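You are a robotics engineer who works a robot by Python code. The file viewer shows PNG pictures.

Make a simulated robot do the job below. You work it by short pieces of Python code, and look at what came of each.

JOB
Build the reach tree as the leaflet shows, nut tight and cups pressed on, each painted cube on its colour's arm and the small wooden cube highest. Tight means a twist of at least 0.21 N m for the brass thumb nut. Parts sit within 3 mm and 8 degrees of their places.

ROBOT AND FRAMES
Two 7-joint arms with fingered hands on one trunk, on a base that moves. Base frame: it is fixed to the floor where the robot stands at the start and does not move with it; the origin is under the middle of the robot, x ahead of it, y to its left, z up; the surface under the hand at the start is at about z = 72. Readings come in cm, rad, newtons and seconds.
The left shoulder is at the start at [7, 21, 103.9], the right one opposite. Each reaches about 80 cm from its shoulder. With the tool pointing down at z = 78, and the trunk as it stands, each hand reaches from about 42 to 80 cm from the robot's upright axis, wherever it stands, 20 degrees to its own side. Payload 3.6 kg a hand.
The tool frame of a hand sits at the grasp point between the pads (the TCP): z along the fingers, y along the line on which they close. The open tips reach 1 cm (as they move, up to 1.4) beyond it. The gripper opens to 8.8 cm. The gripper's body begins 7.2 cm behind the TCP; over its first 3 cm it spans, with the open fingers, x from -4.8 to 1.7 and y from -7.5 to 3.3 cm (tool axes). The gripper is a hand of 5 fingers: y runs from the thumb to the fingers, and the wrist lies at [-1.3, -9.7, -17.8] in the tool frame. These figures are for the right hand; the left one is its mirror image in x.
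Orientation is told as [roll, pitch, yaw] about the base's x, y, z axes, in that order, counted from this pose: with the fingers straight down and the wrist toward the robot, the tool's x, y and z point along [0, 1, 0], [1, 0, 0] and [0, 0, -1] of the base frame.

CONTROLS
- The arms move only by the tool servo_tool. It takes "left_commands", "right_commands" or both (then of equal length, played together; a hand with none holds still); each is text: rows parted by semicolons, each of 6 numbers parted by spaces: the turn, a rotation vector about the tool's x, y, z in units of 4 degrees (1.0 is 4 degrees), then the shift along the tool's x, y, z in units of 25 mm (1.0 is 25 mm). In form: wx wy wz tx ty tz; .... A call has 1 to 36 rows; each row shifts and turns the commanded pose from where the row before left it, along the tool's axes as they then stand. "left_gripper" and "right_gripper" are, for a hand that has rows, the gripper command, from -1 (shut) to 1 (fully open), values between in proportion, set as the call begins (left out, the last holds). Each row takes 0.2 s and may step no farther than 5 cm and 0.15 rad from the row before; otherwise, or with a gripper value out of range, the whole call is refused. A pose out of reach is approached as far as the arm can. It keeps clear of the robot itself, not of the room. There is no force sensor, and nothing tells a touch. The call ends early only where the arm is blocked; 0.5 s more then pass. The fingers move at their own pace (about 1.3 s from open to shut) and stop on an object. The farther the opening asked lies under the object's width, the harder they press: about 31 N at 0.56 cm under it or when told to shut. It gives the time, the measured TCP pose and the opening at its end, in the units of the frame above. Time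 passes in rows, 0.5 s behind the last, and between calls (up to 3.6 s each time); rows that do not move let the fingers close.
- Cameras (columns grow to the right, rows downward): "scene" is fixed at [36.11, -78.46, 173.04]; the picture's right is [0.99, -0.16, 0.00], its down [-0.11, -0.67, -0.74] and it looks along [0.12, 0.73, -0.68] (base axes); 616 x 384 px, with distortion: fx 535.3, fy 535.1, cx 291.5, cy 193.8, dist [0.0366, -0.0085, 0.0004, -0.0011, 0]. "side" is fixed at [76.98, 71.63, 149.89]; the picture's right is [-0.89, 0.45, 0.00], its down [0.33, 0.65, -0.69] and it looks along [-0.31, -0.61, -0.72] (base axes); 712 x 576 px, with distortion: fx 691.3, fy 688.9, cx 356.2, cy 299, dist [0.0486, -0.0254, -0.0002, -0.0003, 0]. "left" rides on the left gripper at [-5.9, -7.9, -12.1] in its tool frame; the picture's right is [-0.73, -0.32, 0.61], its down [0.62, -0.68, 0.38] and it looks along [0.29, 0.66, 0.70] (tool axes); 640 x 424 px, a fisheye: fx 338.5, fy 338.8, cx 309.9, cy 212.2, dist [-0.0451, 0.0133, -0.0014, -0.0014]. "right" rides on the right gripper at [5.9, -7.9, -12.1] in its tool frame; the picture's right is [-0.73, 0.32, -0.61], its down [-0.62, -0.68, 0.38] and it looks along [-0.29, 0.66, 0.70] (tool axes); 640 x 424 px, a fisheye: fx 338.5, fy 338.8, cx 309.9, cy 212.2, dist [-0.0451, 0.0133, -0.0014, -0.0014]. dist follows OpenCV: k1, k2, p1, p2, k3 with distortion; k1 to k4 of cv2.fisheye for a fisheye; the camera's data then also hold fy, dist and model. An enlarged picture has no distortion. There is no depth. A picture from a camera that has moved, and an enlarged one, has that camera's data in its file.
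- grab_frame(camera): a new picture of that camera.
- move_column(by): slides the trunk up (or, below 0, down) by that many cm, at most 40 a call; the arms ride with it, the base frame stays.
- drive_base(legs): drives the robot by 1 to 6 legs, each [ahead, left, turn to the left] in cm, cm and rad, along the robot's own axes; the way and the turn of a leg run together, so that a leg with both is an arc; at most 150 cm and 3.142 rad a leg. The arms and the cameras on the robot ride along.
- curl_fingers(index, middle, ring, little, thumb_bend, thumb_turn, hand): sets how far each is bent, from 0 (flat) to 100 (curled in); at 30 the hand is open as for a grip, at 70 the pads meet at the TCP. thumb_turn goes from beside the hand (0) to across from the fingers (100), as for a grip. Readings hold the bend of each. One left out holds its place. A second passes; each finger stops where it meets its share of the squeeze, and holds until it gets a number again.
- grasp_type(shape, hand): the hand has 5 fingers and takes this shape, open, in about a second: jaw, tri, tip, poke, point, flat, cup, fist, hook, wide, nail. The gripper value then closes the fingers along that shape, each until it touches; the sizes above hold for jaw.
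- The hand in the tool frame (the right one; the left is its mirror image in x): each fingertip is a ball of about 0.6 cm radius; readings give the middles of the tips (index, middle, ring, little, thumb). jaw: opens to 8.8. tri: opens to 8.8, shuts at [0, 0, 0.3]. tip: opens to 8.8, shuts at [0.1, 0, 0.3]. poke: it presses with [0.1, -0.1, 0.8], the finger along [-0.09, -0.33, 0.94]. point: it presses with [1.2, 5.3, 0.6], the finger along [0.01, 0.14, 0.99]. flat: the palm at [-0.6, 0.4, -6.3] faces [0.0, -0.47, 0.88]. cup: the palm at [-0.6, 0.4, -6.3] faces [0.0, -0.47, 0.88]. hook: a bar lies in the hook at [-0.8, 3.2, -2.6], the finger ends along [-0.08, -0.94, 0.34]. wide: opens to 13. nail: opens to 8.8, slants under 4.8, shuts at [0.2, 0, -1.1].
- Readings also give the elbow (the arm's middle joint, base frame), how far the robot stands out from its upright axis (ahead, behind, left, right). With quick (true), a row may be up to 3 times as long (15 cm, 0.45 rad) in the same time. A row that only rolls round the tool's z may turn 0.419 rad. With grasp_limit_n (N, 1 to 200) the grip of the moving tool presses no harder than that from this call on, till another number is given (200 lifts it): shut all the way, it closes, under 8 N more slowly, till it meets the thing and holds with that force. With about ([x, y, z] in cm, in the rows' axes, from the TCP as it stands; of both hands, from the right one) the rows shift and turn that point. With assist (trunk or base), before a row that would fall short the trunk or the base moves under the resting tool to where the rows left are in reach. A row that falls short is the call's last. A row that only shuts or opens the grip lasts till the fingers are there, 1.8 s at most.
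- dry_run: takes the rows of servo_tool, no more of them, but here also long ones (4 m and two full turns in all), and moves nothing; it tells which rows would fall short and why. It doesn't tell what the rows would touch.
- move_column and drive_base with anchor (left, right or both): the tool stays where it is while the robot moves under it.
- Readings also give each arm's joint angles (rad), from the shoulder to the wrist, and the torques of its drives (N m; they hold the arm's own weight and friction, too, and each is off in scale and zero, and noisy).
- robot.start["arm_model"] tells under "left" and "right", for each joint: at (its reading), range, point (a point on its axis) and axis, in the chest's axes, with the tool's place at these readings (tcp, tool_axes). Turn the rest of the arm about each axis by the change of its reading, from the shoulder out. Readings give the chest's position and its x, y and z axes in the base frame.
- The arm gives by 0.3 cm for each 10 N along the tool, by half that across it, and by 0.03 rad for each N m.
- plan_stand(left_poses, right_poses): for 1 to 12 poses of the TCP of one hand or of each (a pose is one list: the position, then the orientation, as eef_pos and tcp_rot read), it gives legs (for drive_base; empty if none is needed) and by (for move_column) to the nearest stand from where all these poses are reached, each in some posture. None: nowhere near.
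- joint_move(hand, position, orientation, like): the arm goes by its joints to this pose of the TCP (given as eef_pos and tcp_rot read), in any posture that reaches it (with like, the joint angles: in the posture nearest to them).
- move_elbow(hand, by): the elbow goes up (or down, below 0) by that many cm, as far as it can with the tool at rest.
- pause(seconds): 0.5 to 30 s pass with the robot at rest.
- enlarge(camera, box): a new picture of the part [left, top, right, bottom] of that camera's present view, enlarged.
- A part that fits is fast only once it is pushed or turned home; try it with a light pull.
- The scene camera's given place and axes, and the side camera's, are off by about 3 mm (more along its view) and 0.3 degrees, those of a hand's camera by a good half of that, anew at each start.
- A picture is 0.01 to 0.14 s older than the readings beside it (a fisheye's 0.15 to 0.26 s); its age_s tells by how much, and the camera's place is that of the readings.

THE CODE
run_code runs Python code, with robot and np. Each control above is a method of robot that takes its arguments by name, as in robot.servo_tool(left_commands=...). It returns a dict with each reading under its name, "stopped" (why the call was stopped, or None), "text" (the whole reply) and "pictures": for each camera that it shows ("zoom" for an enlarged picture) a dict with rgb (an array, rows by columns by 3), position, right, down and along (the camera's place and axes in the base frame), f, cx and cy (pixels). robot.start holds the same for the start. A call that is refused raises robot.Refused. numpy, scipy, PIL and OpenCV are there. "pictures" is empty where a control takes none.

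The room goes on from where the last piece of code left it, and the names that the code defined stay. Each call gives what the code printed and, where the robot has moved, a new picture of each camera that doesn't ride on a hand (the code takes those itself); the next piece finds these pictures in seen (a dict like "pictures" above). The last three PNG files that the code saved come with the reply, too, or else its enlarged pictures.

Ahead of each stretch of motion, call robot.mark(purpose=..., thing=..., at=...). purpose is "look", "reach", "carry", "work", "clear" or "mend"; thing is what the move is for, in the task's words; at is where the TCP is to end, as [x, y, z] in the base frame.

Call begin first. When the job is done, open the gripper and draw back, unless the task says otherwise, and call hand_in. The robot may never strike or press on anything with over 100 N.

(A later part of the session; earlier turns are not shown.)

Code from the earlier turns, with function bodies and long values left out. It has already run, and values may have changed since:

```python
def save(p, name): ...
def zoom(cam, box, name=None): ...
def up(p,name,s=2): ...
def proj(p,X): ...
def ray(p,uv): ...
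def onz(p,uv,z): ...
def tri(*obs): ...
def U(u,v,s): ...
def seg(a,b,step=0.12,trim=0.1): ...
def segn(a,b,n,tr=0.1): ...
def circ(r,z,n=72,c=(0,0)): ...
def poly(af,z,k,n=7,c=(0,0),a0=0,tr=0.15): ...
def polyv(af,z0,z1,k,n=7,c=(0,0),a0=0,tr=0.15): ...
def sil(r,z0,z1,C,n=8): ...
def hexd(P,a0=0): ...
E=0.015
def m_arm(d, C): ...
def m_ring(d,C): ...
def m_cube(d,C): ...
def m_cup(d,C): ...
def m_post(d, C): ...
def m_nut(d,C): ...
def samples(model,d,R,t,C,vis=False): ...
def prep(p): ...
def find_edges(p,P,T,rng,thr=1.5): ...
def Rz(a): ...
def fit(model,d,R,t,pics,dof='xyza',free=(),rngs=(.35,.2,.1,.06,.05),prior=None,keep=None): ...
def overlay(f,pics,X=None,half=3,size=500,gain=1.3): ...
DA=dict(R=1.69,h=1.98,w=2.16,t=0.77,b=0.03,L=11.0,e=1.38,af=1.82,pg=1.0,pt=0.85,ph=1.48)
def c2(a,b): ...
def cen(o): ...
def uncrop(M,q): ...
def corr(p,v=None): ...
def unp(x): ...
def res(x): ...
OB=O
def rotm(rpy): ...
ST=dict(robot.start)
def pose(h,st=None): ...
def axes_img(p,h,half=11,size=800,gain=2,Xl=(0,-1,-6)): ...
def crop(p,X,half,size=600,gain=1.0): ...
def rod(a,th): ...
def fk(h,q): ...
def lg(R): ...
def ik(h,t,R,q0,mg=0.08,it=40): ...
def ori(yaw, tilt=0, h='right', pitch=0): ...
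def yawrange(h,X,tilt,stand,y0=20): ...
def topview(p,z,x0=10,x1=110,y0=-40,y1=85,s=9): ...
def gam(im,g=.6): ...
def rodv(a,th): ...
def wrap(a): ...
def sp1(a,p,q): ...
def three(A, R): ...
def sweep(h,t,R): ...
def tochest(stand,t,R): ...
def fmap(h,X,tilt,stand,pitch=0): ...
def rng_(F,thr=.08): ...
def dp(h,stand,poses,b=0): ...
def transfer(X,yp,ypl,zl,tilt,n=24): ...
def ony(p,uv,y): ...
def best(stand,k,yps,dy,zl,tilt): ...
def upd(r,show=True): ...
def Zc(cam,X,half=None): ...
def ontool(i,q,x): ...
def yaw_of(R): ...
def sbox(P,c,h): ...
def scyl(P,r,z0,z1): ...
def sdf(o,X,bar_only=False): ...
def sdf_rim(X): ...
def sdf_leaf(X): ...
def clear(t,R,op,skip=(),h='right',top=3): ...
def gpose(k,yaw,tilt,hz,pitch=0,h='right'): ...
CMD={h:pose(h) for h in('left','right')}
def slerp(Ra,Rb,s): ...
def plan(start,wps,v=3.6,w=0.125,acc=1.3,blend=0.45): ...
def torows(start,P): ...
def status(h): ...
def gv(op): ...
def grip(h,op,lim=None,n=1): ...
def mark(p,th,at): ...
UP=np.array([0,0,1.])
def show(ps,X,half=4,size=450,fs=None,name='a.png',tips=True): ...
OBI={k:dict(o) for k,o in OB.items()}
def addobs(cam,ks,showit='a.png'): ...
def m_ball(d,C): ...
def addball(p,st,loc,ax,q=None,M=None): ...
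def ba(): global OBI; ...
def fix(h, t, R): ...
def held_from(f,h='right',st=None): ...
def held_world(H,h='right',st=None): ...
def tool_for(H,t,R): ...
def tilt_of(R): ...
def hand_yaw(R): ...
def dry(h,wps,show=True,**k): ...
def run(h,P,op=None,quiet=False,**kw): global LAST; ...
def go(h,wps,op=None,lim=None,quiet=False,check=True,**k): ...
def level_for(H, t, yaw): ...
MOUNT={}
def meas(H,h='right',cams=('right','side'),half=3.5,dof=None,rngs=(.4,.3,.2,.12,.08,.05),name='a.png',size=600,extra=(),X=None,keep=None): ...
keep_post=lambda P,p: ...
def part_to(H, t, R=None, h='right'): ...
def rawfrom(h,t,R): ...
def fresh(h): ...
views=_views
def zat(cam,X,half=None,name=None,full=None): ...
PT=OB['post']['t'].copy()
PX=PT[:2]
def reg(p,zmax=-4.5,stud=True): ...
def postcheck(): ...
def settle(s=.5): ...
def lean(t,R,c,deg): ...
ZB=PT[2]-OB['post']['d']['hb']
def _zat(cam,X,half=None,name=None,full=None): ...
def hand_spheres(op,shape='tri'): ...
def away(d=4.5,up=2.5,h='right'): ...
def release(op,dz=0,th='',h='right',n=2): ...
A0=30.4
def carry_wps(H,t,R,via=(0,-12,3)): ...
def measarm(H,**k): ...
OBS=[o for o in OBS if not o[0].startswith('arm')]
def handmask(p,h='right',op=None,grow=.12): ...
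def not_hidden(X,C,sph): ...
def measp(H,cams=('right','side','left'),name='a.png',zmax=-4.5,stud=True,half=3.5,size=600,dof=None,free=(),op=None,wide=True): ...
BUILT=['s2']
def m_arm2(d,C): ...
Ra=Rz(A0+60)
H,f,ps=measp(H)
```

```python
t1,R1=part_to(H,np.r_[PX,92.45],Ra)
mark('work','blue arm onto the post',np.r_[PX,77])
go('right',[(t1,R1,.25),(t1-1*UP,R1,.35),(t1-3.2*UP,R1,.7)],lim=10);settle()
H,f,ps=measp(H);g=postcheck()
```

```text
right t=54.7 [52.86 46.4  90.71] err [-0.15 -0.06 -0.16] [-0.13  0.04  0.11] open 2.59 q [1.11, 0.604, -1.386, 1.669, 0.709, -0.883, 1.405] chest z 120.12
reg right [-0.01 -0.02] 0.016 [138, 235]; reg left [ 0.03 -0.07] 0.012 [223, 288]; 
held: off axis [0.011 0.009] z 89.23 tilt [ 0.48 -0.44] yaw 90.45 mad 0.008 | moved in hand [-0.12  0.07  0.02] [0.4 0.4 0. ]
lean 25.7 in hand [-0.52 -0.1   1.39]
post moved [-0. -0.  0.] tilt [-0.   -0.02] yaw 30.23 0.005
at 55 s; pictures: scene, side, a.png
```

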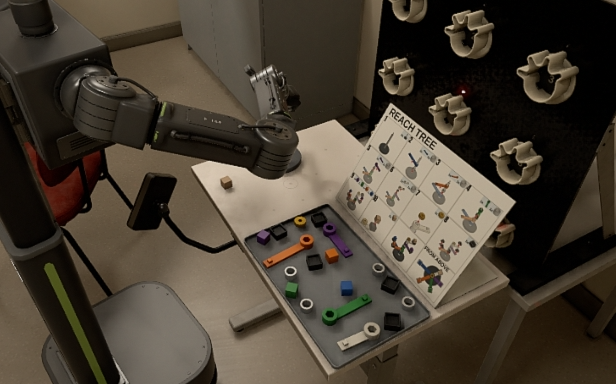

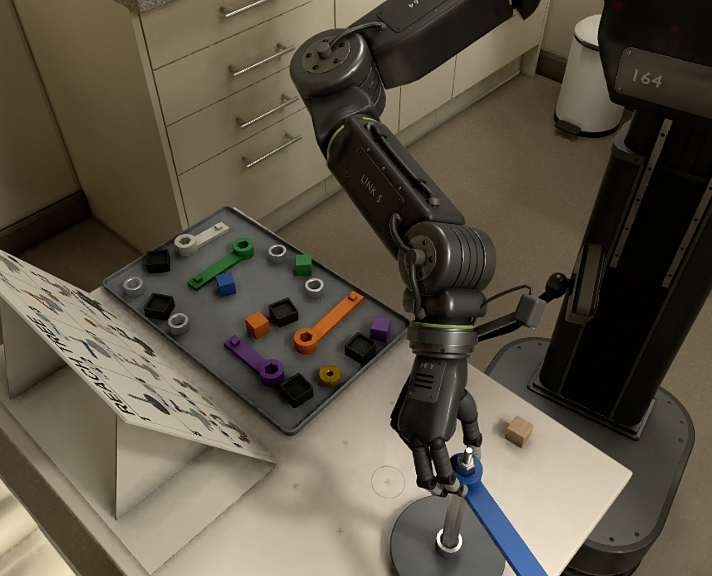

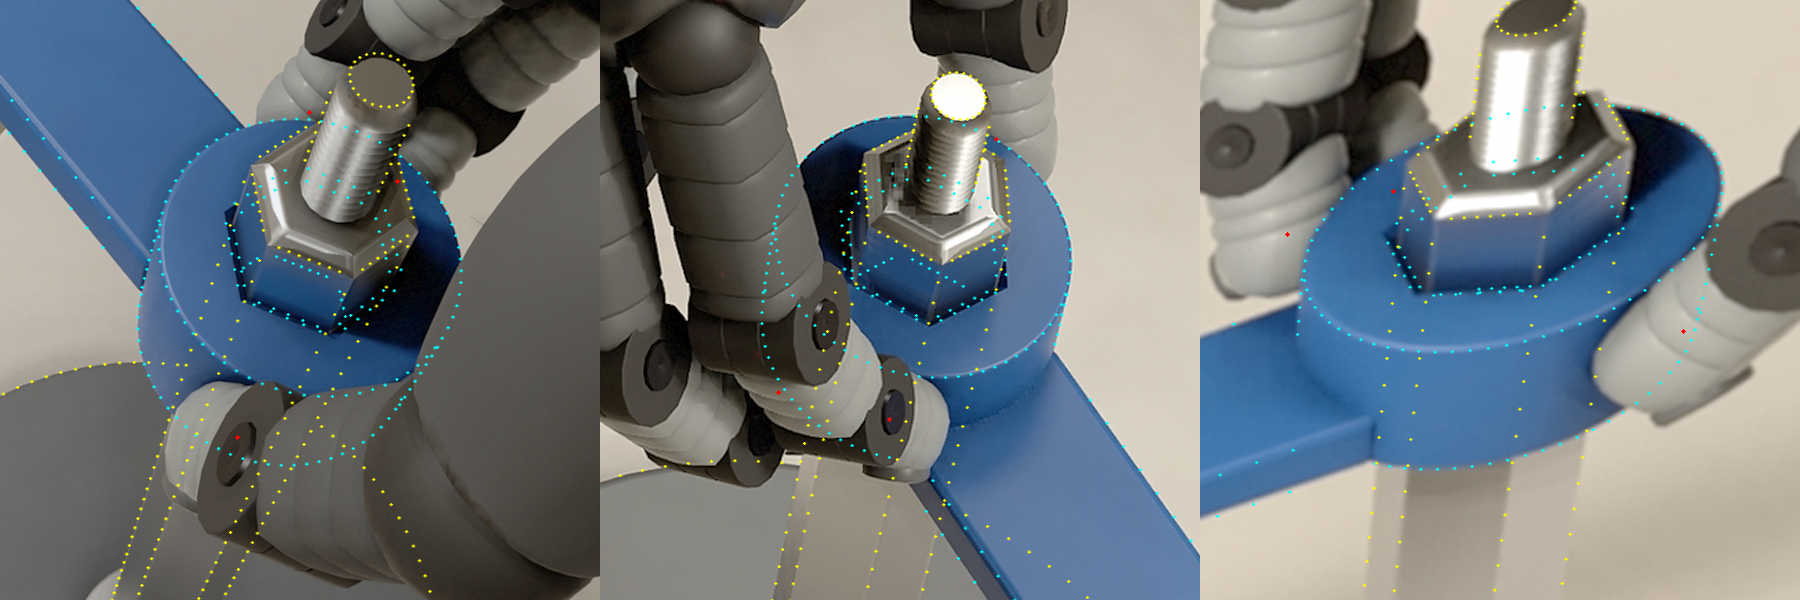

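```python
def slide(f,z,v=1.5,dxy=(0,0)):
    t1,R1=CMD['right'];go('right',[(t1-(f['t'][2]-z)*UP+[*dxy,0],R1,v)]);settle()
slide(f,ZB+1.8+.03,dxy=(0,-.04))
H,f,ps=measp(H);g=postcheck()
def seat(k,z,yaw=0):
    OB[k]=dict(OB[k],t=np.r_[OB['post']['t'][:2],z],R=Rz(yaw))
    if k not in BUILT: BUILT.append(k)
seat('armB',ZB+1.8,A0+60)
def options(k,tilt,hz,op,yaws,n=6):
    r=[(y,clear(*gpose(k,y,tilt,hz),op,[k],top=2)) for y in yaws];return r
for k in('s1','s3'): print(k,[(y,c[0]) for y,c in options(k,26,1.15,3.8,range(-40,101,10))])
print('armO',[(y,c[0]) for y,c in options('armO',26,1.25,4.3,range(60,141,10))])
```

```text
right t=57.9 [52.79 46.38 77.  ] err [-0.22 -0.04 -0.11] [-0.1  -0.01  0.16] open 2.49 q [0.911, 0.482, -1.454, 1.349, 0.504, -0.595, 1.438] chest z 120.01
reg right [-0.03  0.  ] 0.007 [52, 150]; reg left [-0.   -0.05] 0.014 [182, 268]; 
held: off axis [-0.023 -0.029] z 75.6 tilt [-0.08  0.28] yaw 90.17 mad 0.007 | moved in hand [ 0.02 -0.02  0.09] [-0.7 -0.5 -0.2]
lean 26.5 in hand [-0.5  -0.09  1.31]
post moved [-0.01  0.    0.  ] tilt [-0.03  0.01] yaw 30.22 0.005
s1 [(-40, ('cubeG', -0.14)), (-30, ('cubeG', -0.18)), (-20, ('cubeG', -0.18)), (-10, ('cubeG', -0.18)), (0, ('cubeG', -0.13)), (10, ('cubeG', -0.09)), (20, ('cubeG', 0.19)), (30, ('c3', 0.08)), (40, ('c3', 0.22)), (50, ('cubeG', 0.02)), (60, ('cubeG', -0.24)), (70, ('cubeG', -0.13)), (80, ('cubeG', 0.09)), (90, ('cubeG', 0.39)), (100, ('c3', 0.42))]
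s3 [(-40, ('armG', 0.12)), (-30, ('armG', -0.3)), (-20, ('armG', -0.4)), (-10, ('armG', -0.3)), (0, ('rim', -0.03)), (10, ('rim', -0.12)), (20, ('rim', -0.15)), (30, ('rim', -0.13)), (40, ('rim', -0.05)), (50, ('rim', 0.1)), (60, ('rim', 0.32)), (70, ('armG', 0.48)), (80, ('rim', 0.95)), (90, ('cubeG', 0.78)), (100, ('cubeG', 0.43))]
armO [(60, ('armObar', 0.09)), (70, ('armObar', 0.38)), (80, ('armObar', 0.65)), (90, ('armP', 0.51)), (100, ('armP', 0.46)), (110, ('armP', 0.6)), (120, ('armP', 0.79)), (130, ('c2', 0.88)), (140, ('armObar', 0.71))]
at 58 s; pictures: scene, side, a.png
```

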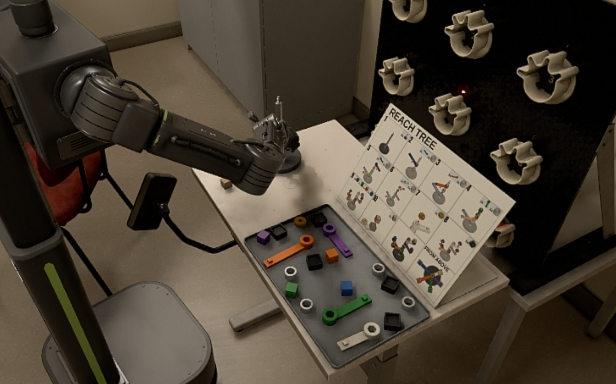

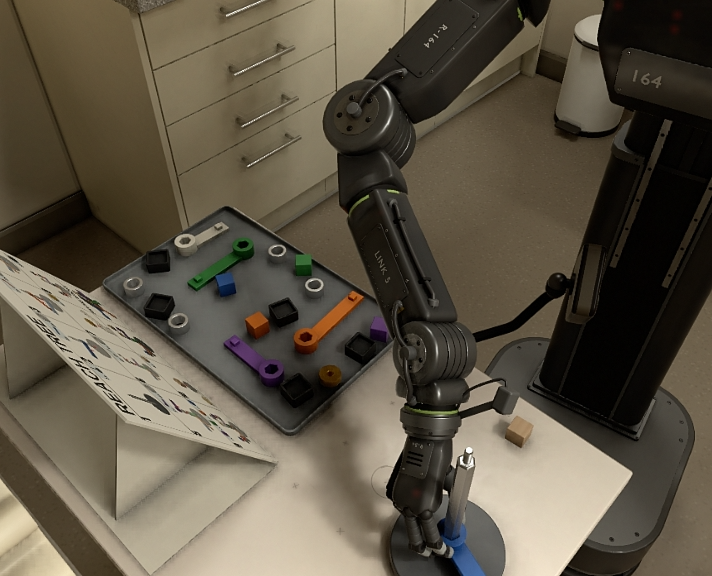

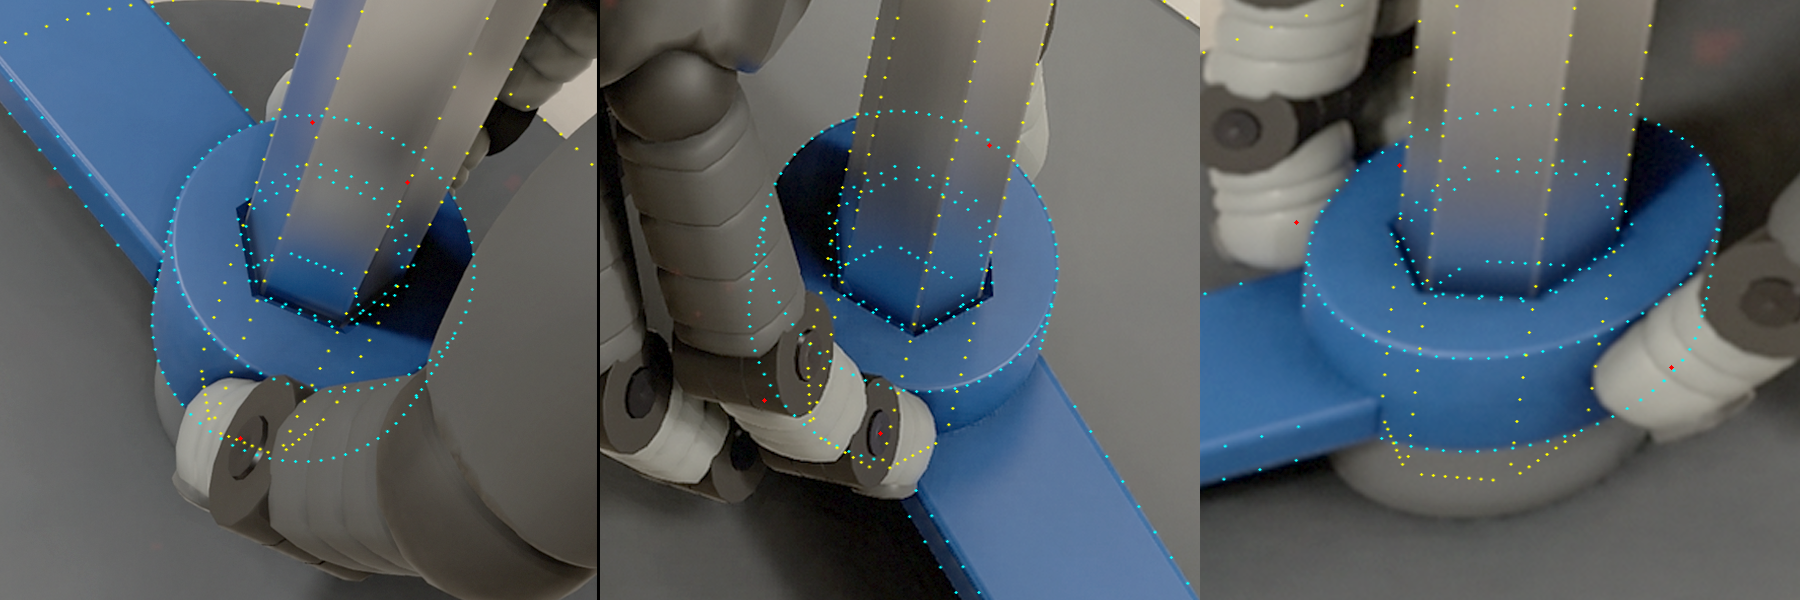

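```python
ZB=73.8;seat('s2',ZB);seat('armB',ZB+1.8,A0+60)
tg,Rg=gpose('s3',80,26,1.15);tc,Rc=fix('right',tg,Rg);a=away()
wp=[(*a,1.5),(a[0]+[0,-8,3],a[1]),(tc+7*UP,Rc),(tc+2.5*UP,Rc,1.5)]
Rp=ori(20,26)
ok=dry('right',wp+[(tc,Rc),(tc+7*UP,Rc),(np.r_[PX,99]-[0,12,0],Rp),(np.r_[PX,96],Rp),(np.r_[PX,79],Rp)]);print(ok)
def pathclear(wp,op,skip=(),h='right'):
    r=[clear(t,R,op,skip,h,top=1)[0] for t,R in plan(CMD[h],wp)];print('least room',sorted(r,key=lambda a:a[1])[:3])
pathclear(wp,4.3,['armB'])
assert ok
release(4.3,0,'blue arm')
mark('reach','second spacer',tg)
go('right',wp[:2]+[(tc+7*UP,Rc),(tc+2.5*UP,Rc,1.5)]) if False else None
P=plan(CMD['right'],wp);run('right',P[:7],quiet=True) if False else None
go('right',wp,op=None)
settle();print((pose('right')[0]-tg).round(2))
ps=views(OB['s3']['t']+[0,0,2],5,size=600,f=[OB['s3'],OB['armG'],OB['cubeG']],cams=('right','side','scene'))
```

```text
True
least room [('post', 1.12), ('s3', 1.58), ('post', 1.81)]
right t=65.4 [50.99 -7.95 76.69] err [-0.27 -0.12  0.3 ] [-0.4  -0.16 -0.08] open 4.31 q [0.668, 1.323, -1.529, 0.969, 2.716, -1.215, -1.686] chest z 120.26
[-0.04 -0.07  2.94]
at 66 s; pictures: scene, side, a.png
```

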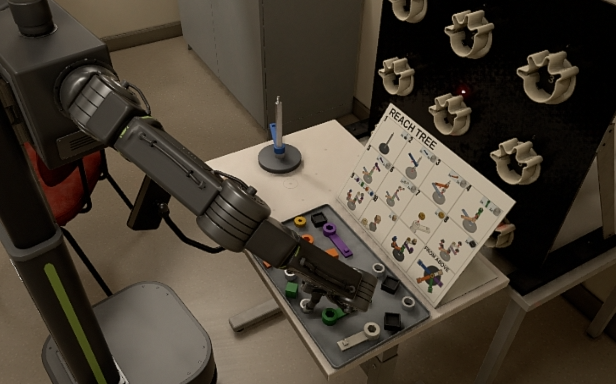

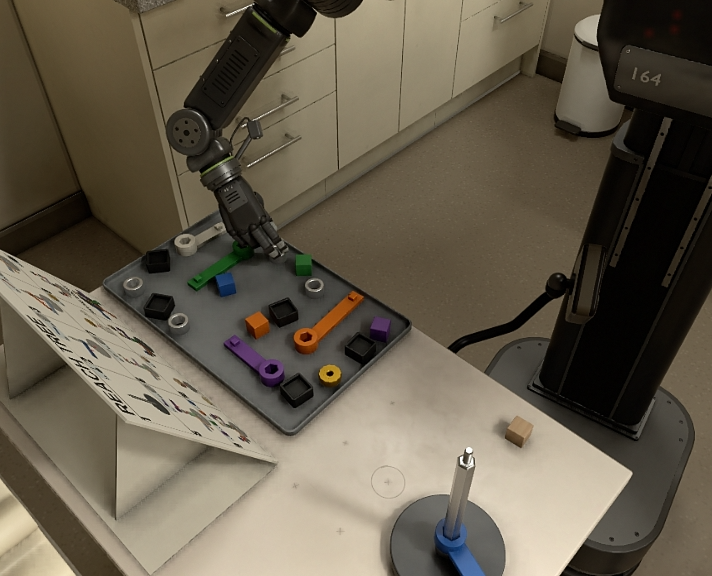

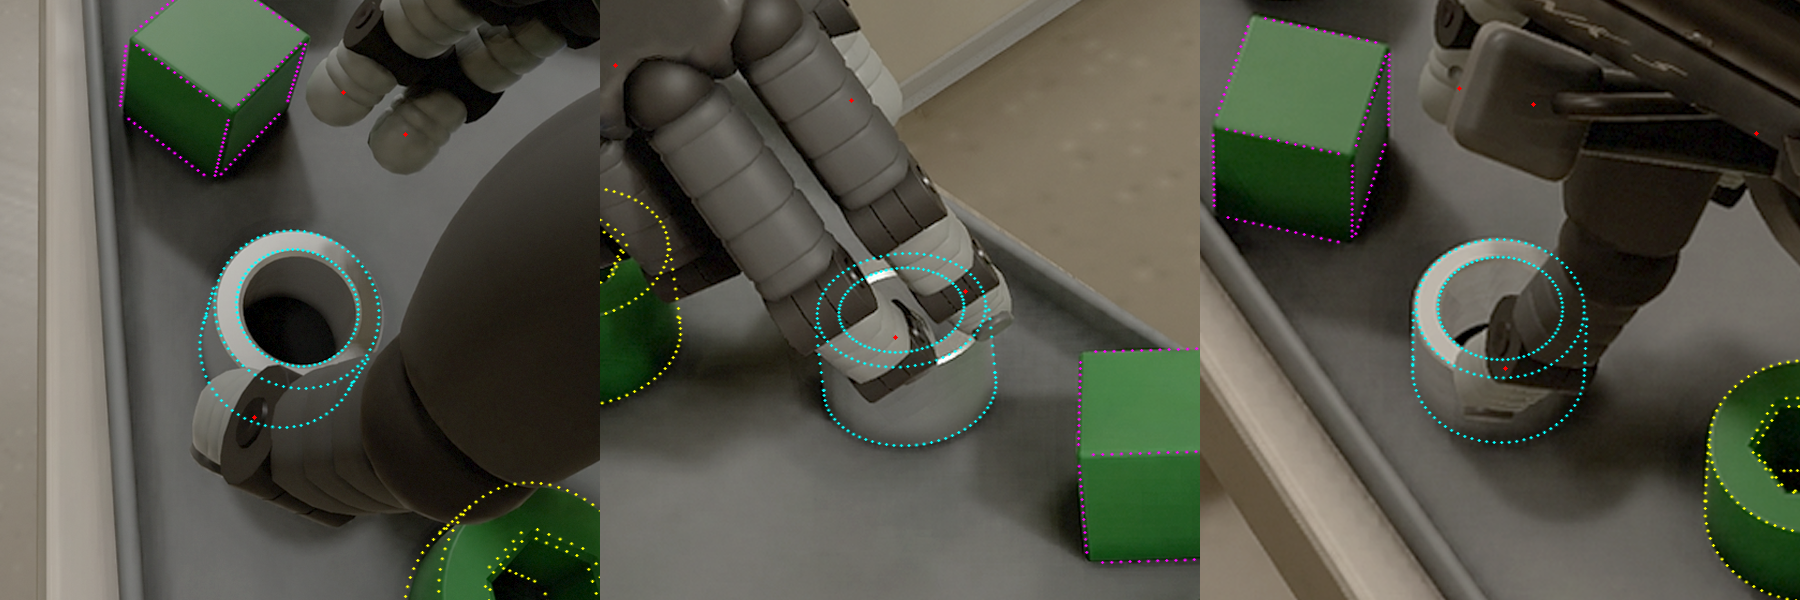

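```python
def pick(k,tg,Rg,lim,op=None):
    go('right',[(*fix('right',tg,Rg),1.0)],op=op,quiet=True);print('at grasp',(pose('right')[0]-tg).round(2))
    grip('right',0,lim=lim);H=held_from(OB[k]);OB[k]=dict(OB[k],t=np.zeros(3));return H
def ringR(H,yaw):
    return level_for(H,PT,yaw)[1]@H['R']
H=pick('s3',tg,Rg,14,op=3.8)
mark('carry','second spacer',np.r_[PX,79])
t1,R1=CMD['right'];wp=[(t1+3*UP,R1,1.5)]+carry_wps(H,PT+[0,0,.7],ringR(H,20));wp[1]=(t1+7*UP,R1)
go('right',wp);settle()
H,f,ps=measp(H)
```

```text
at grasp [-0.12 -0.04 -0.09]
right t=68.3 [50.9  -7.93 73.65] err [-0.4  -0.17  0.2 ] [-0.59 -0.23 -0.1 ] open 2.5 q [0.618, 1.218, -1.515, 0.812, 2.744, -1.25, -1.747] chest z 120.26
  tips [[0.76, 1.56, 0.28], [-0.67, 1.78, 0.32], [-2.06, -0.64, -4.71], [-3.13, -0.7, -5.35], [-0.01, -1.83, 0.16]] [61.0, 59.0, 96.0, 97.0, 58.0, 100.0]
right t=73.4 [52.79 46.65 95.87] err [-0.2  -0.   -0.27] [-0.52 -0.26  0.07] open 2.21 q [1.122, 0.578, -1.258, 1.765, 0.668, -1.136, 1.517] chest z 119.95
reg right [0.04 0.02] 0.012 [60, 193]; reg left [-0.04 -0.03] 0.012 [112, 258]; 
held: off axis [0.193 0.169] z 94.51 tilt [ 3.29 -9.97] yaw -57.59 mad 0.009 | moved in hand [-0.06 -0.03 -0.15] [9.9 3.3 0.2]
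lean 15.5 in hand [-0.64  0.02  1.22]
at 74 s; pictures: scene, side, a.png
```

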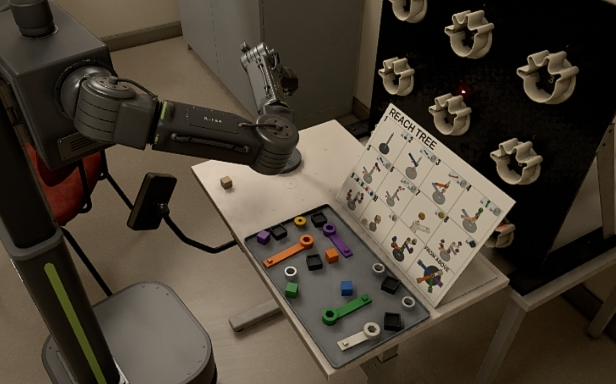

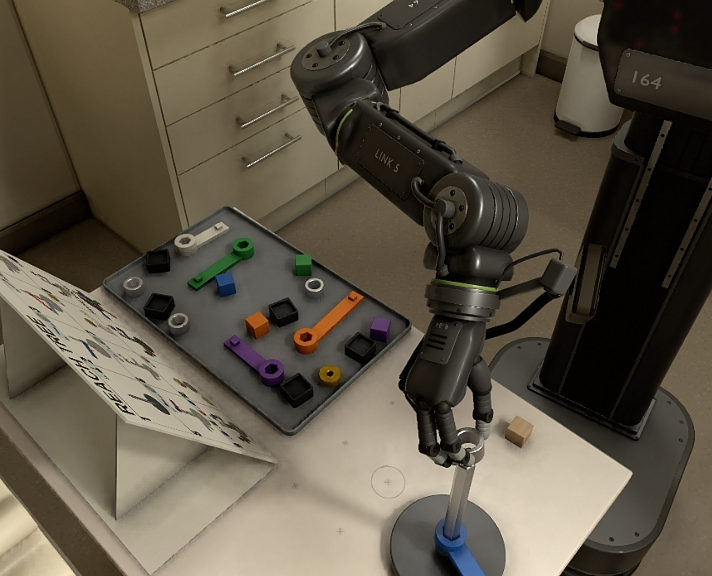

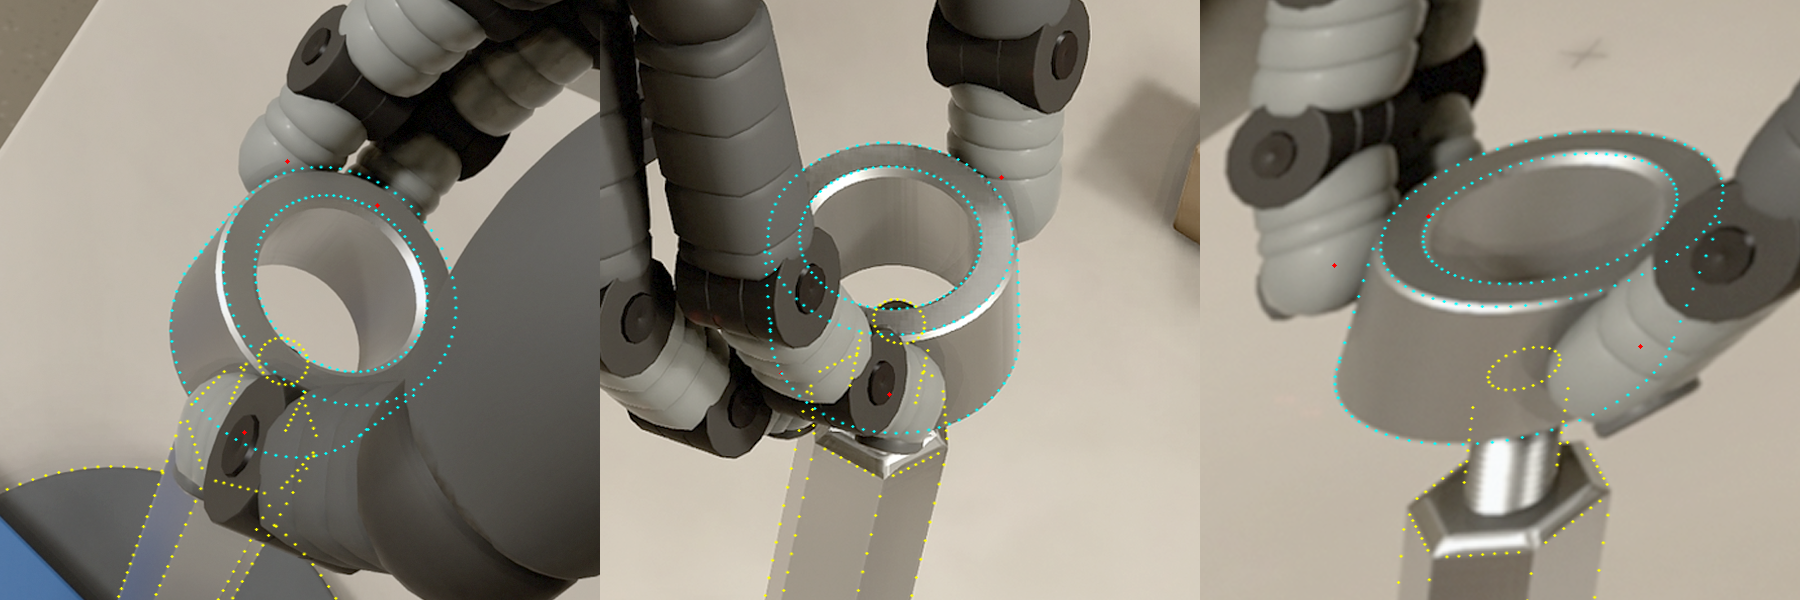

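```python
go('right',[(*part_to(H,np.r_[PX,94.5]),.8),(*part_to(H,np.r_[PX,92.95]),.7)],lim=6);settle()
H,f,ps=measp(H)
```

```text
right t=76.7 [52.49 46.54 94.25] err [-0.23 -0.18 -0.29] [-0.33 -0.05  0.06] open 2.41 q [1.23, 0.51, -1.403, 1.709, 0.686, -1.243, 1.52] chest z 120.09
reg right [-0.09 -0.09] 0.013 [115, 192]; reg left [-0.05 -0.04] 0.012 [138, 245]; 
held: off axis [-0.157 -0.185] z 93.0 tilt [1.43 0.96] yaw -57.84 mad 0.009 | moved in hand [ 0.07  0.05 -0.07] [-1.2  1.2 -0. ]
lean 16.2 in hand [-0.64  0.1   1.29]
at 77 s; pictures: scene, side, a.png
```

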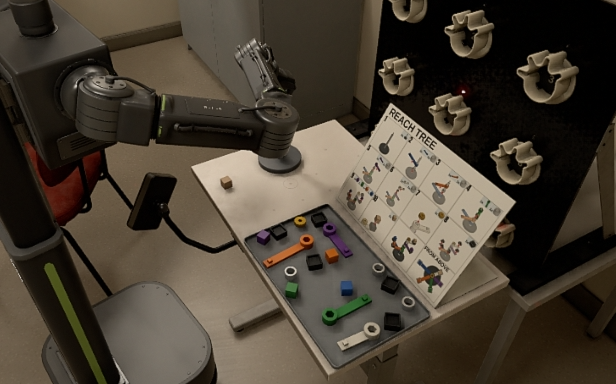

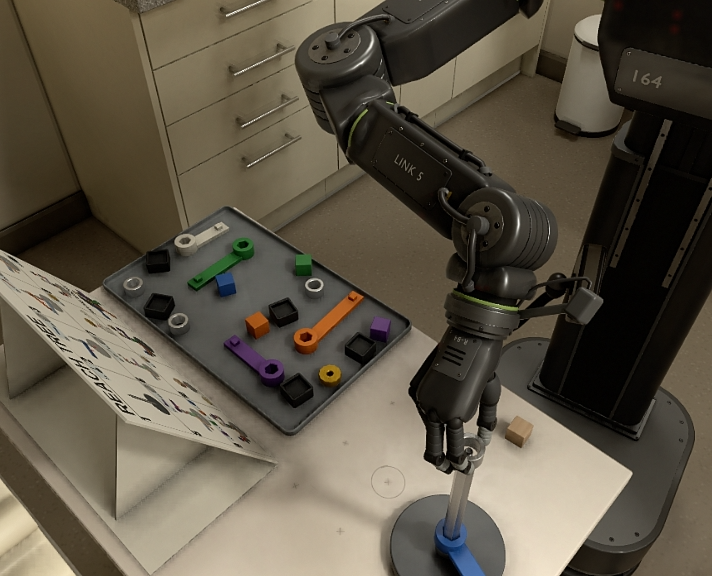

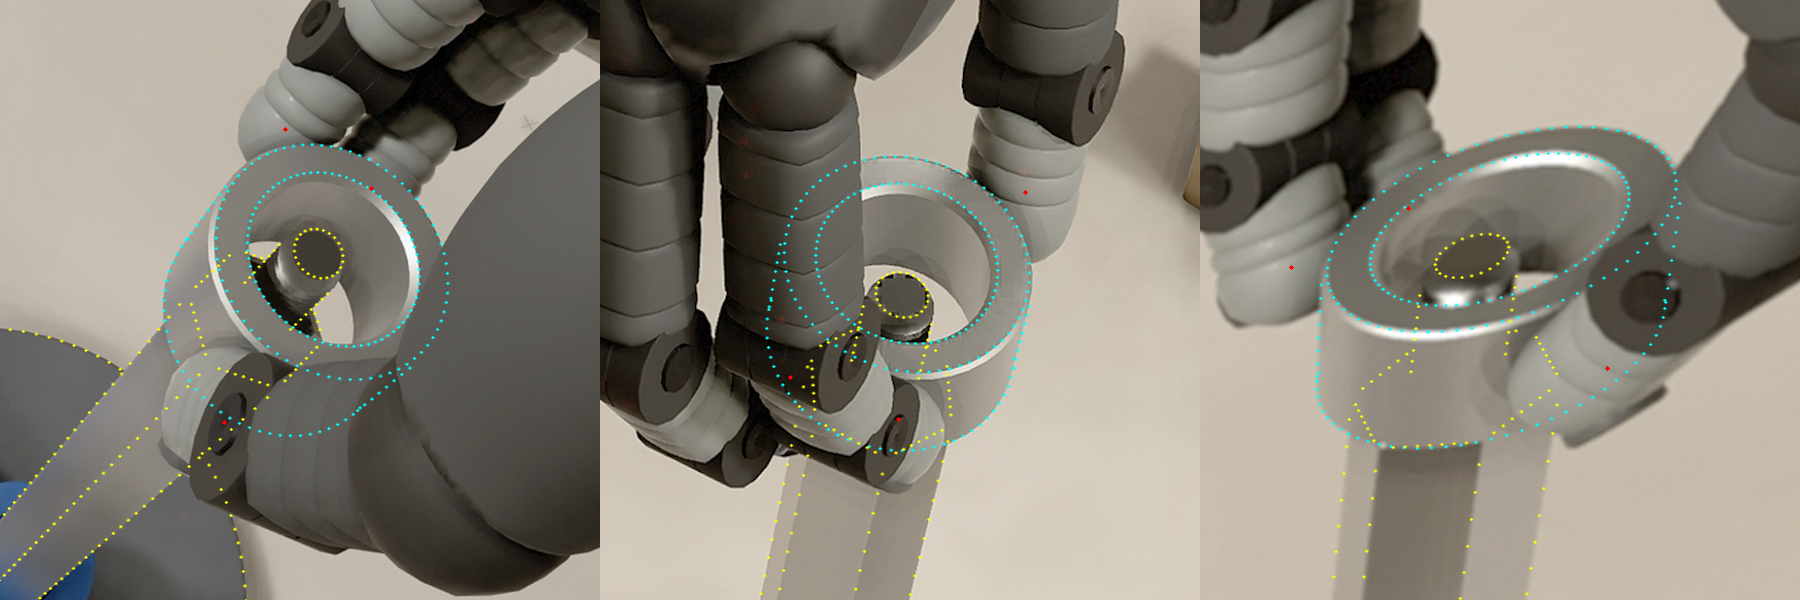

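```python
def ring_on(H,want=None):
    t1,R1=part_to(H,np.r_[PX,92.6]);c=t1+R1@(H['t']+H['R'][:,2]*1.1)
    cl=H['t']+H['R'][:,2]*1.1;want=np.degrees(np.arctan2(3.1-cl[0],cl[2]+6.7)) if want is None else want
    add=max(0,want-np.degrees(np.arcsin(H['R'][0,2])));t2,R2=lean(t1,R1,c,add);print('lean by',round(add,1))
    go('right',[(t1,R1,.3),(t1-1*UP,R1,.45),(t1-2.2*UP,R1,.6),(t2-4.8*UP,R2,.8)],lim=4,w=.16);settle()
mark('work','second spacer onto the post',np.r_[PX,79])
ring_on(H)
H,f,ps=measp(H,half=5);g=postcheck()
```

```text
lean by 10.2
right t=80.0 [52.57 46.71 89.2 ] err [-0.29 -0.11 -0.18] [-0.55 -0.18 -0.11] open 2.42 q [1.059, 0.564, -1.382, 1.688, 0.52, -0.984, 1.616] chest z 120.09
reg right [-0.02 -0.07] 0.014 [154, 209]; reg left [-0.06 -0.05] 0.013 [218, 258]; 
held: off axis [-0.041  0.039] z 87.83 tilt [ 2.57 -2.36] yaw -57.91 mad 0.008 | moved in hand [-0.06 -0.23  0.07] [-7.  -0.8  0.1]
lean 22.9 in hand [-0.78 -0.03  1.14]
post moved [-0.  0.  0.] tilt [-0.02 -0.01] yaw 30.49 0.005
at 81 s; pictures: scene, side, a.png
```

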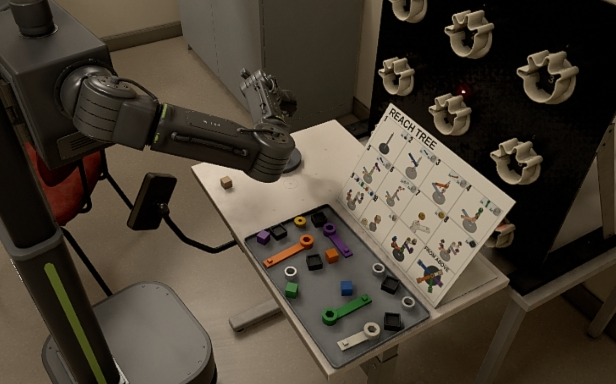

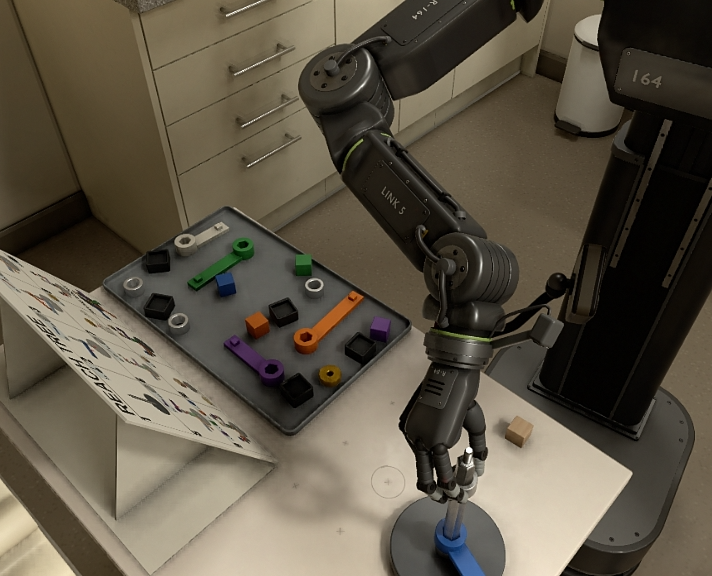

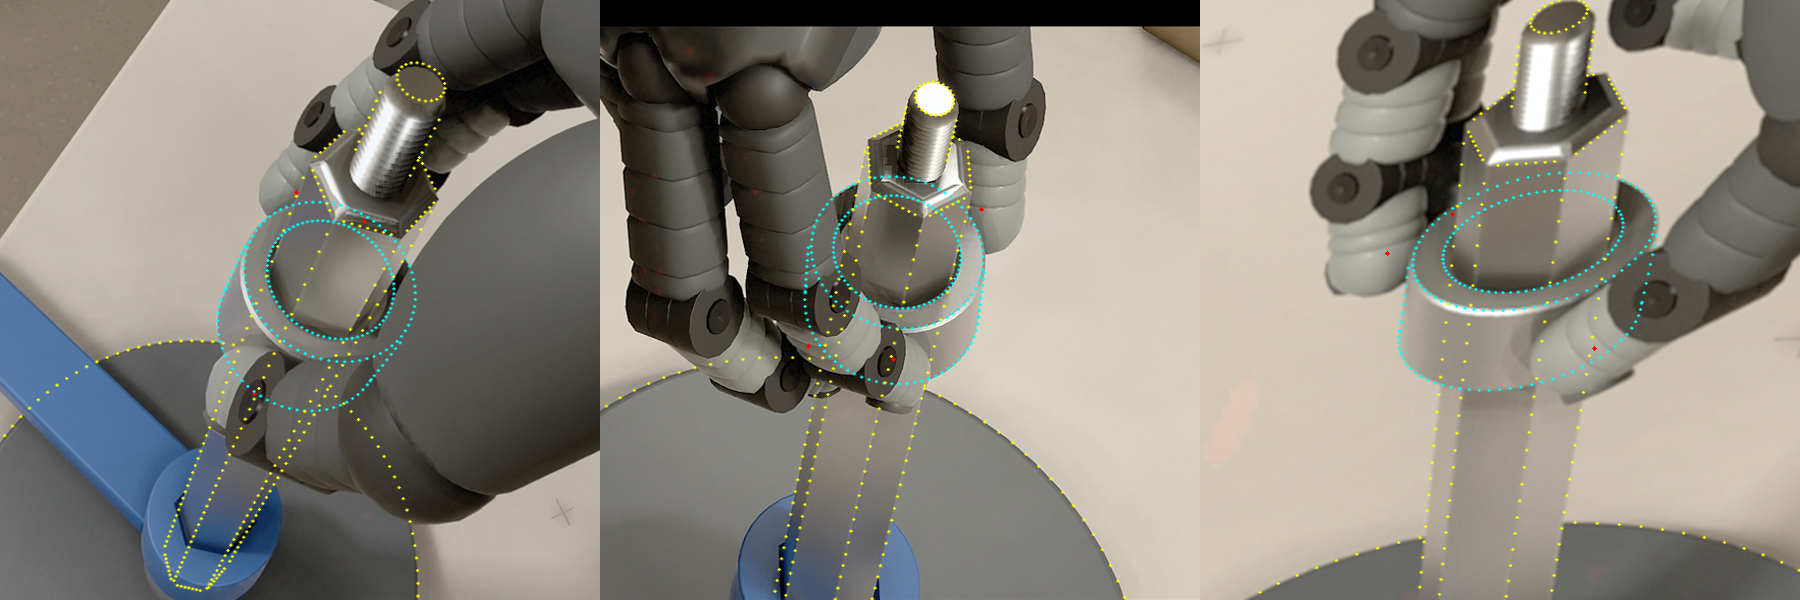

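```python
slide(f,ZB+3.8+.03,dxy=(0.02,0))
H,f,ps=measp(H,half=4,name='a.png');g=postcheck()
seat('s3',ZB+3.8)
print('armO',[(y,c) for y,c in options('armO',28,1.25,4.3,range(75,116,5))])
for y in(80,90,110):
    tg,Rg=gpose('armO',y,28,1.25);tc,Rc=fix('right',tg,Rg);a=away();Rp=ori(y-55,28)
    wp=[(*a,1.5),(a[0]+[0,-8,1],a[1]),(tc+7*UP,Rc),(tc+2.5*UP,Rc,1.5)]
    print(y,dry('right',wp+[(tc,Rc),(tc+7*UP,Rc),(np.r_[PX,99]-[0,12,0],Rp),(np.r_[PX,96],Rp),(np.r_[PX,80],Rp)]))
```

```text
right t=82.6 [52.53 46.72 79.07] err [-0.35 -0.1  -0.1 ] [-0.46 -0.27  0.18] open 2.43 q [0.911, 0.48, -1.438, 1.45, 0.34, -0.771, 1.676] chest z 119.98
reg right [-0.02 -0.04] 0.008 [60, 167]; reg left [-0.06 -0.04] 0.014 [185, 248]; 
held: off axis [-0.029 -0.007] z 77.65 tilt [0.69 0.1 ] yaw -57.84 mad 0.008 | moved in hand [ 0.05 -0.05 -0.04] [-2.4 -1.9  0. ]
lean 25.9 in hand [-0.86  0.    1.14]
post moved [-0.01  0.    0.  ] tilt [-0.03  0.  ] yaw 30.1 0.005
armO [(75, [('armObar', 0.52), ('armP', 1.05)]), (80, [('armObar', 0.65), ('armP', 0.72)]), (85, [('armP', 0.47), ('armObar', 0.77)]), (90, [('armP', 0.33), ('armObar', 0.87)]), (95, [('armP', 0.27), ('armObar', 0.98)]), (100, [('armP', 0.27), ('armObar', 1.1)]), (105, [('armP', 0.31), ('armObar', 1.22)]), (110, [('armP', 0.41), ('nut', 1.23)]), (115, [('armP', 0.53), ('nut', 1.24)])]
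80 True
90 True
110 True
at 83 s; pictures: scene, side, a.png
```

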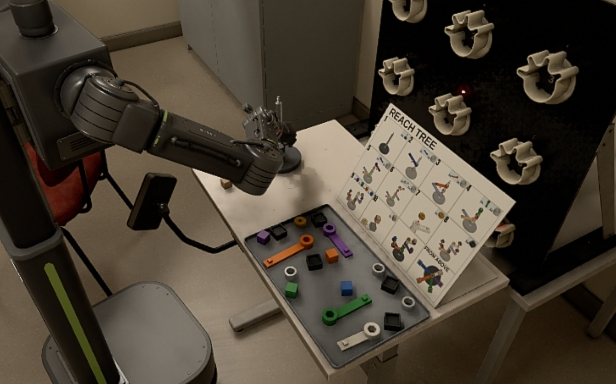

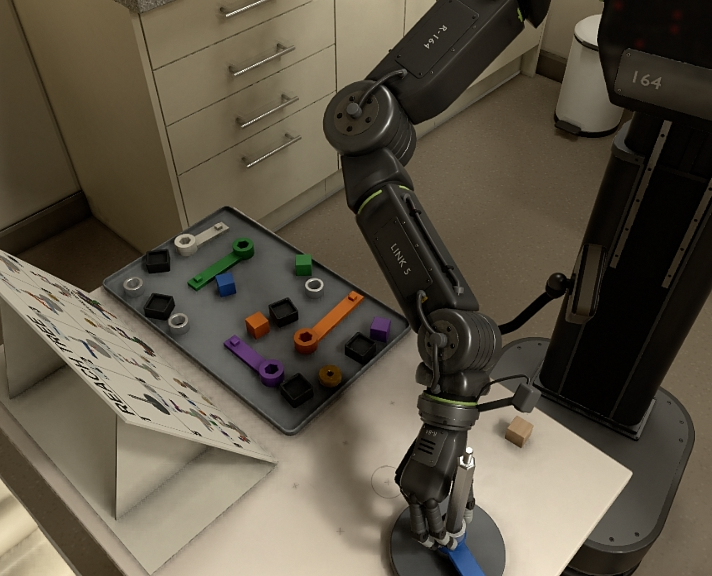

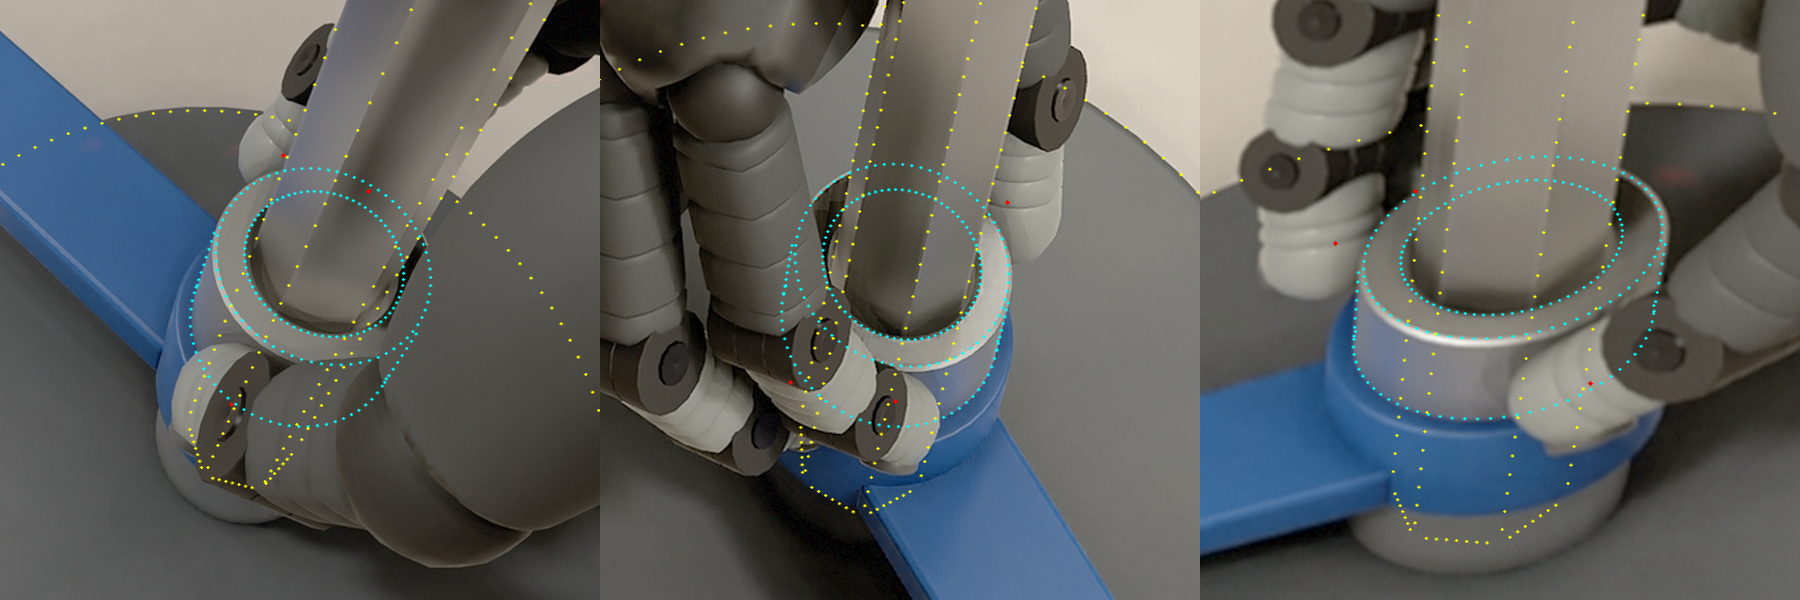

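```python
ERR=np.array([-.28,-.11,-.03])
def fixm(t,R,h='right'):
    # as fix, with the usual offset between command and reading
    return t-ERR,CMD[h][1]@pose(h)[1].T@R
def to_pick(k,th,yaw,tilt,hz,op,prev,first=None,extra=(),pitch=0,mid=()):
    tg,Rg=gpose(k,yaw,tilt,hz,pitch);tc,Rc=fixm(tg,Rg);a=away()
    wp=(first or [(*a,1.5),(a[0]+[0,-8,max(0,81-a[0][2])],a[1])])+list(mid)+[(tc+7*UP,Rc),(tc+2.6*UP,Rc,1.5)]
    pathclear(wp,op,[prev[0]]);assert dry('right',wp+[(tc,Rc)])
    release(op,0,prev[1]);mark('reach',th,tg);go('right',wp);settle();print((pose('right')[0]-tg).round(2))
    ps=views(OB[k]['t']+[0,0,2],5,size=600,f=[OB[k]]+[OB[e] for e in extra],cams=('right','side','scene'))
    o=OB[k]
    for p in ps[:1]:
        g=fit(o['model'],o['d'],o['R'],o['t'],[p],'xy',keep=lambda P,q:not_hidden(P@o['R'].T+o['t'],q['position'],handmask(None,op=op)));print(p['cam'],(g['t']-o['t']).round(2),round(g['mad'],3))
    return tg,Rg
tg,Rg=to_pick('armO','orange arm',81,27,1.25,4.3,('s3','second spacer'),extra=('armP','c3'))
```

```text
least room [('post', 0.93), ('post', 1.4), ('armO', 1.41)]
right t=89.7 [54.52 11.19 76.63] err [-0.3  -0.12  0.13] [-0.32 -0.26 -0.1 ] open 4.3 q [0.874, 1.096, -1.501, 1.145, 2.459, -1.011, -1.243] chest z 119.82
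[-0.02  0.01  2.76]
right [0.03 0.02 0.  ] 0.006
at 90 s; pictures: scene, side, a.png
```

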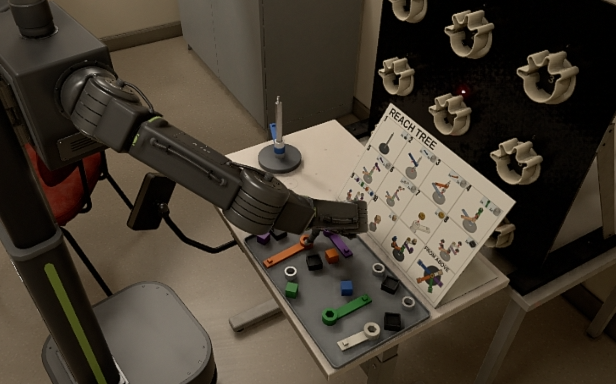

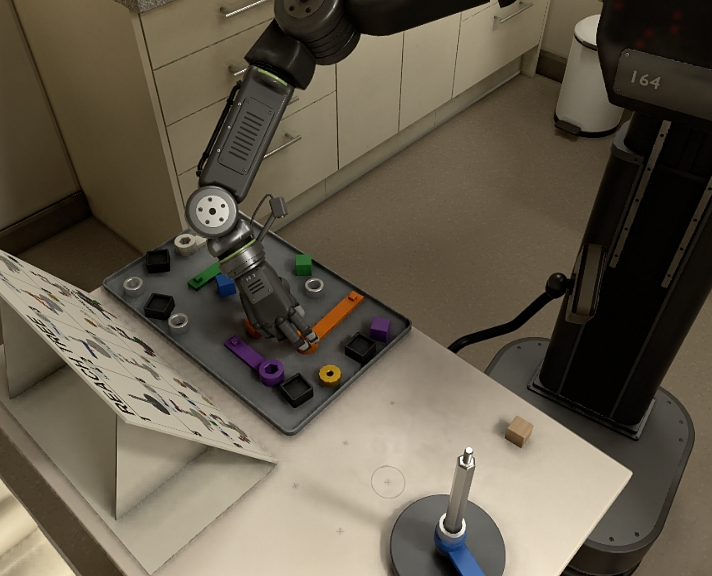

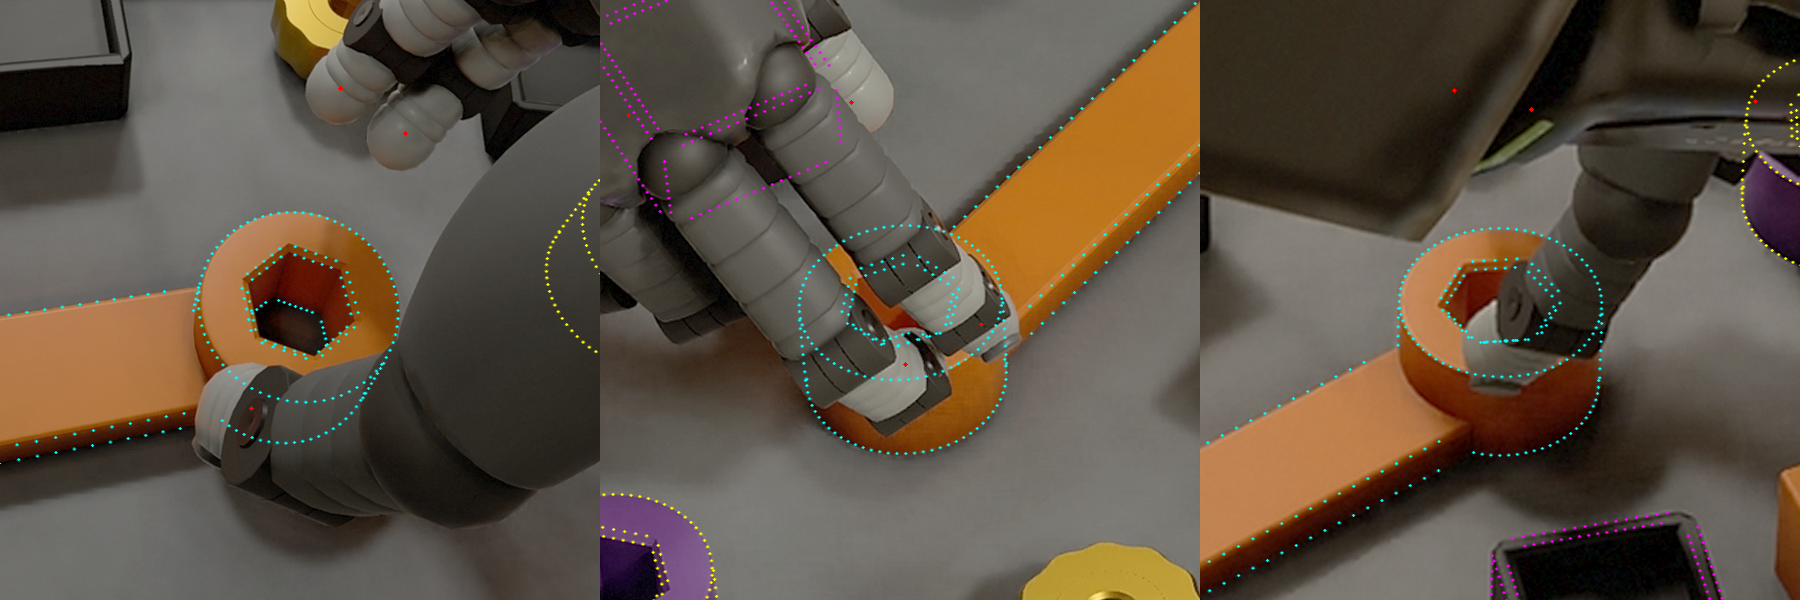

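```python
def carry_wps(H,t,R,via=(0,-12,3),mid=()):
    tp,Rp=fixm(*tool_for(H,t,R));t1,R1=CMD['right']
    return [(t1+3*UP,R1,1.5),(t1+7*UP,R1),*mid,(tp+via,Rp),(tp+[0,0,via[2]-.5],Rp),(tp,Rp,1.3)]
H=pick('armO',tg,Rg,18)
Ra=Rz(A0+120)
mark('carry','orange arm',np.r_[PX,81])
go('right',carry_wps(H,PT+[0,0,.8],Ra));settle()
H,f,ps=measp(H)
```

```text
at grasp [ 0.09 -0.11  0.05]
right t=92.7 [54.62 11.04 73.9 ] err [-0.23 -0.26  0.17] [-0.46 -0.02 -0.2 ] open 2.77 q [0.826, 1.012, -1.484, 1.011, 2.471, -1.033, -1.304] chest z 119.82
  tips [[0.82, 1.88, 0.32], [-0.85, 1.79, 0.31], [-2.18, -0.64, -4.9], [-2.98, -0.59, -5.33], [0.01, -2.08, 0.26]] [59.0, 59.0, 97.0, 98.0, 56.0, 100.0]
right t=97.8 [52.62 46.28 96.52] err [-0.3  -0.07 -0.2 ] [-0.38  0.08  0.15] open 2.38 q [1.393, 0.653, -1.595, 1.768, 0.833, -0.883, 1.583] chest z 119.94
reg right [0.06 0.11] 0.011 [55, 164]; reg left [ 0.1 -0.1] 0.014 [40, 165]; 
held: off axis [-0.312 -0.096] z 95.07 tilt [-0.6   0.38] yaw 149.29 mad 0.011 | moved in hand [-0.29 -0.14  0.02] [-0.4 -0.7 -1.4]
lean 27.9 in hand [-0.49 -0.17  1.39]
at 98 s; pictures: scene, side, a.png
```

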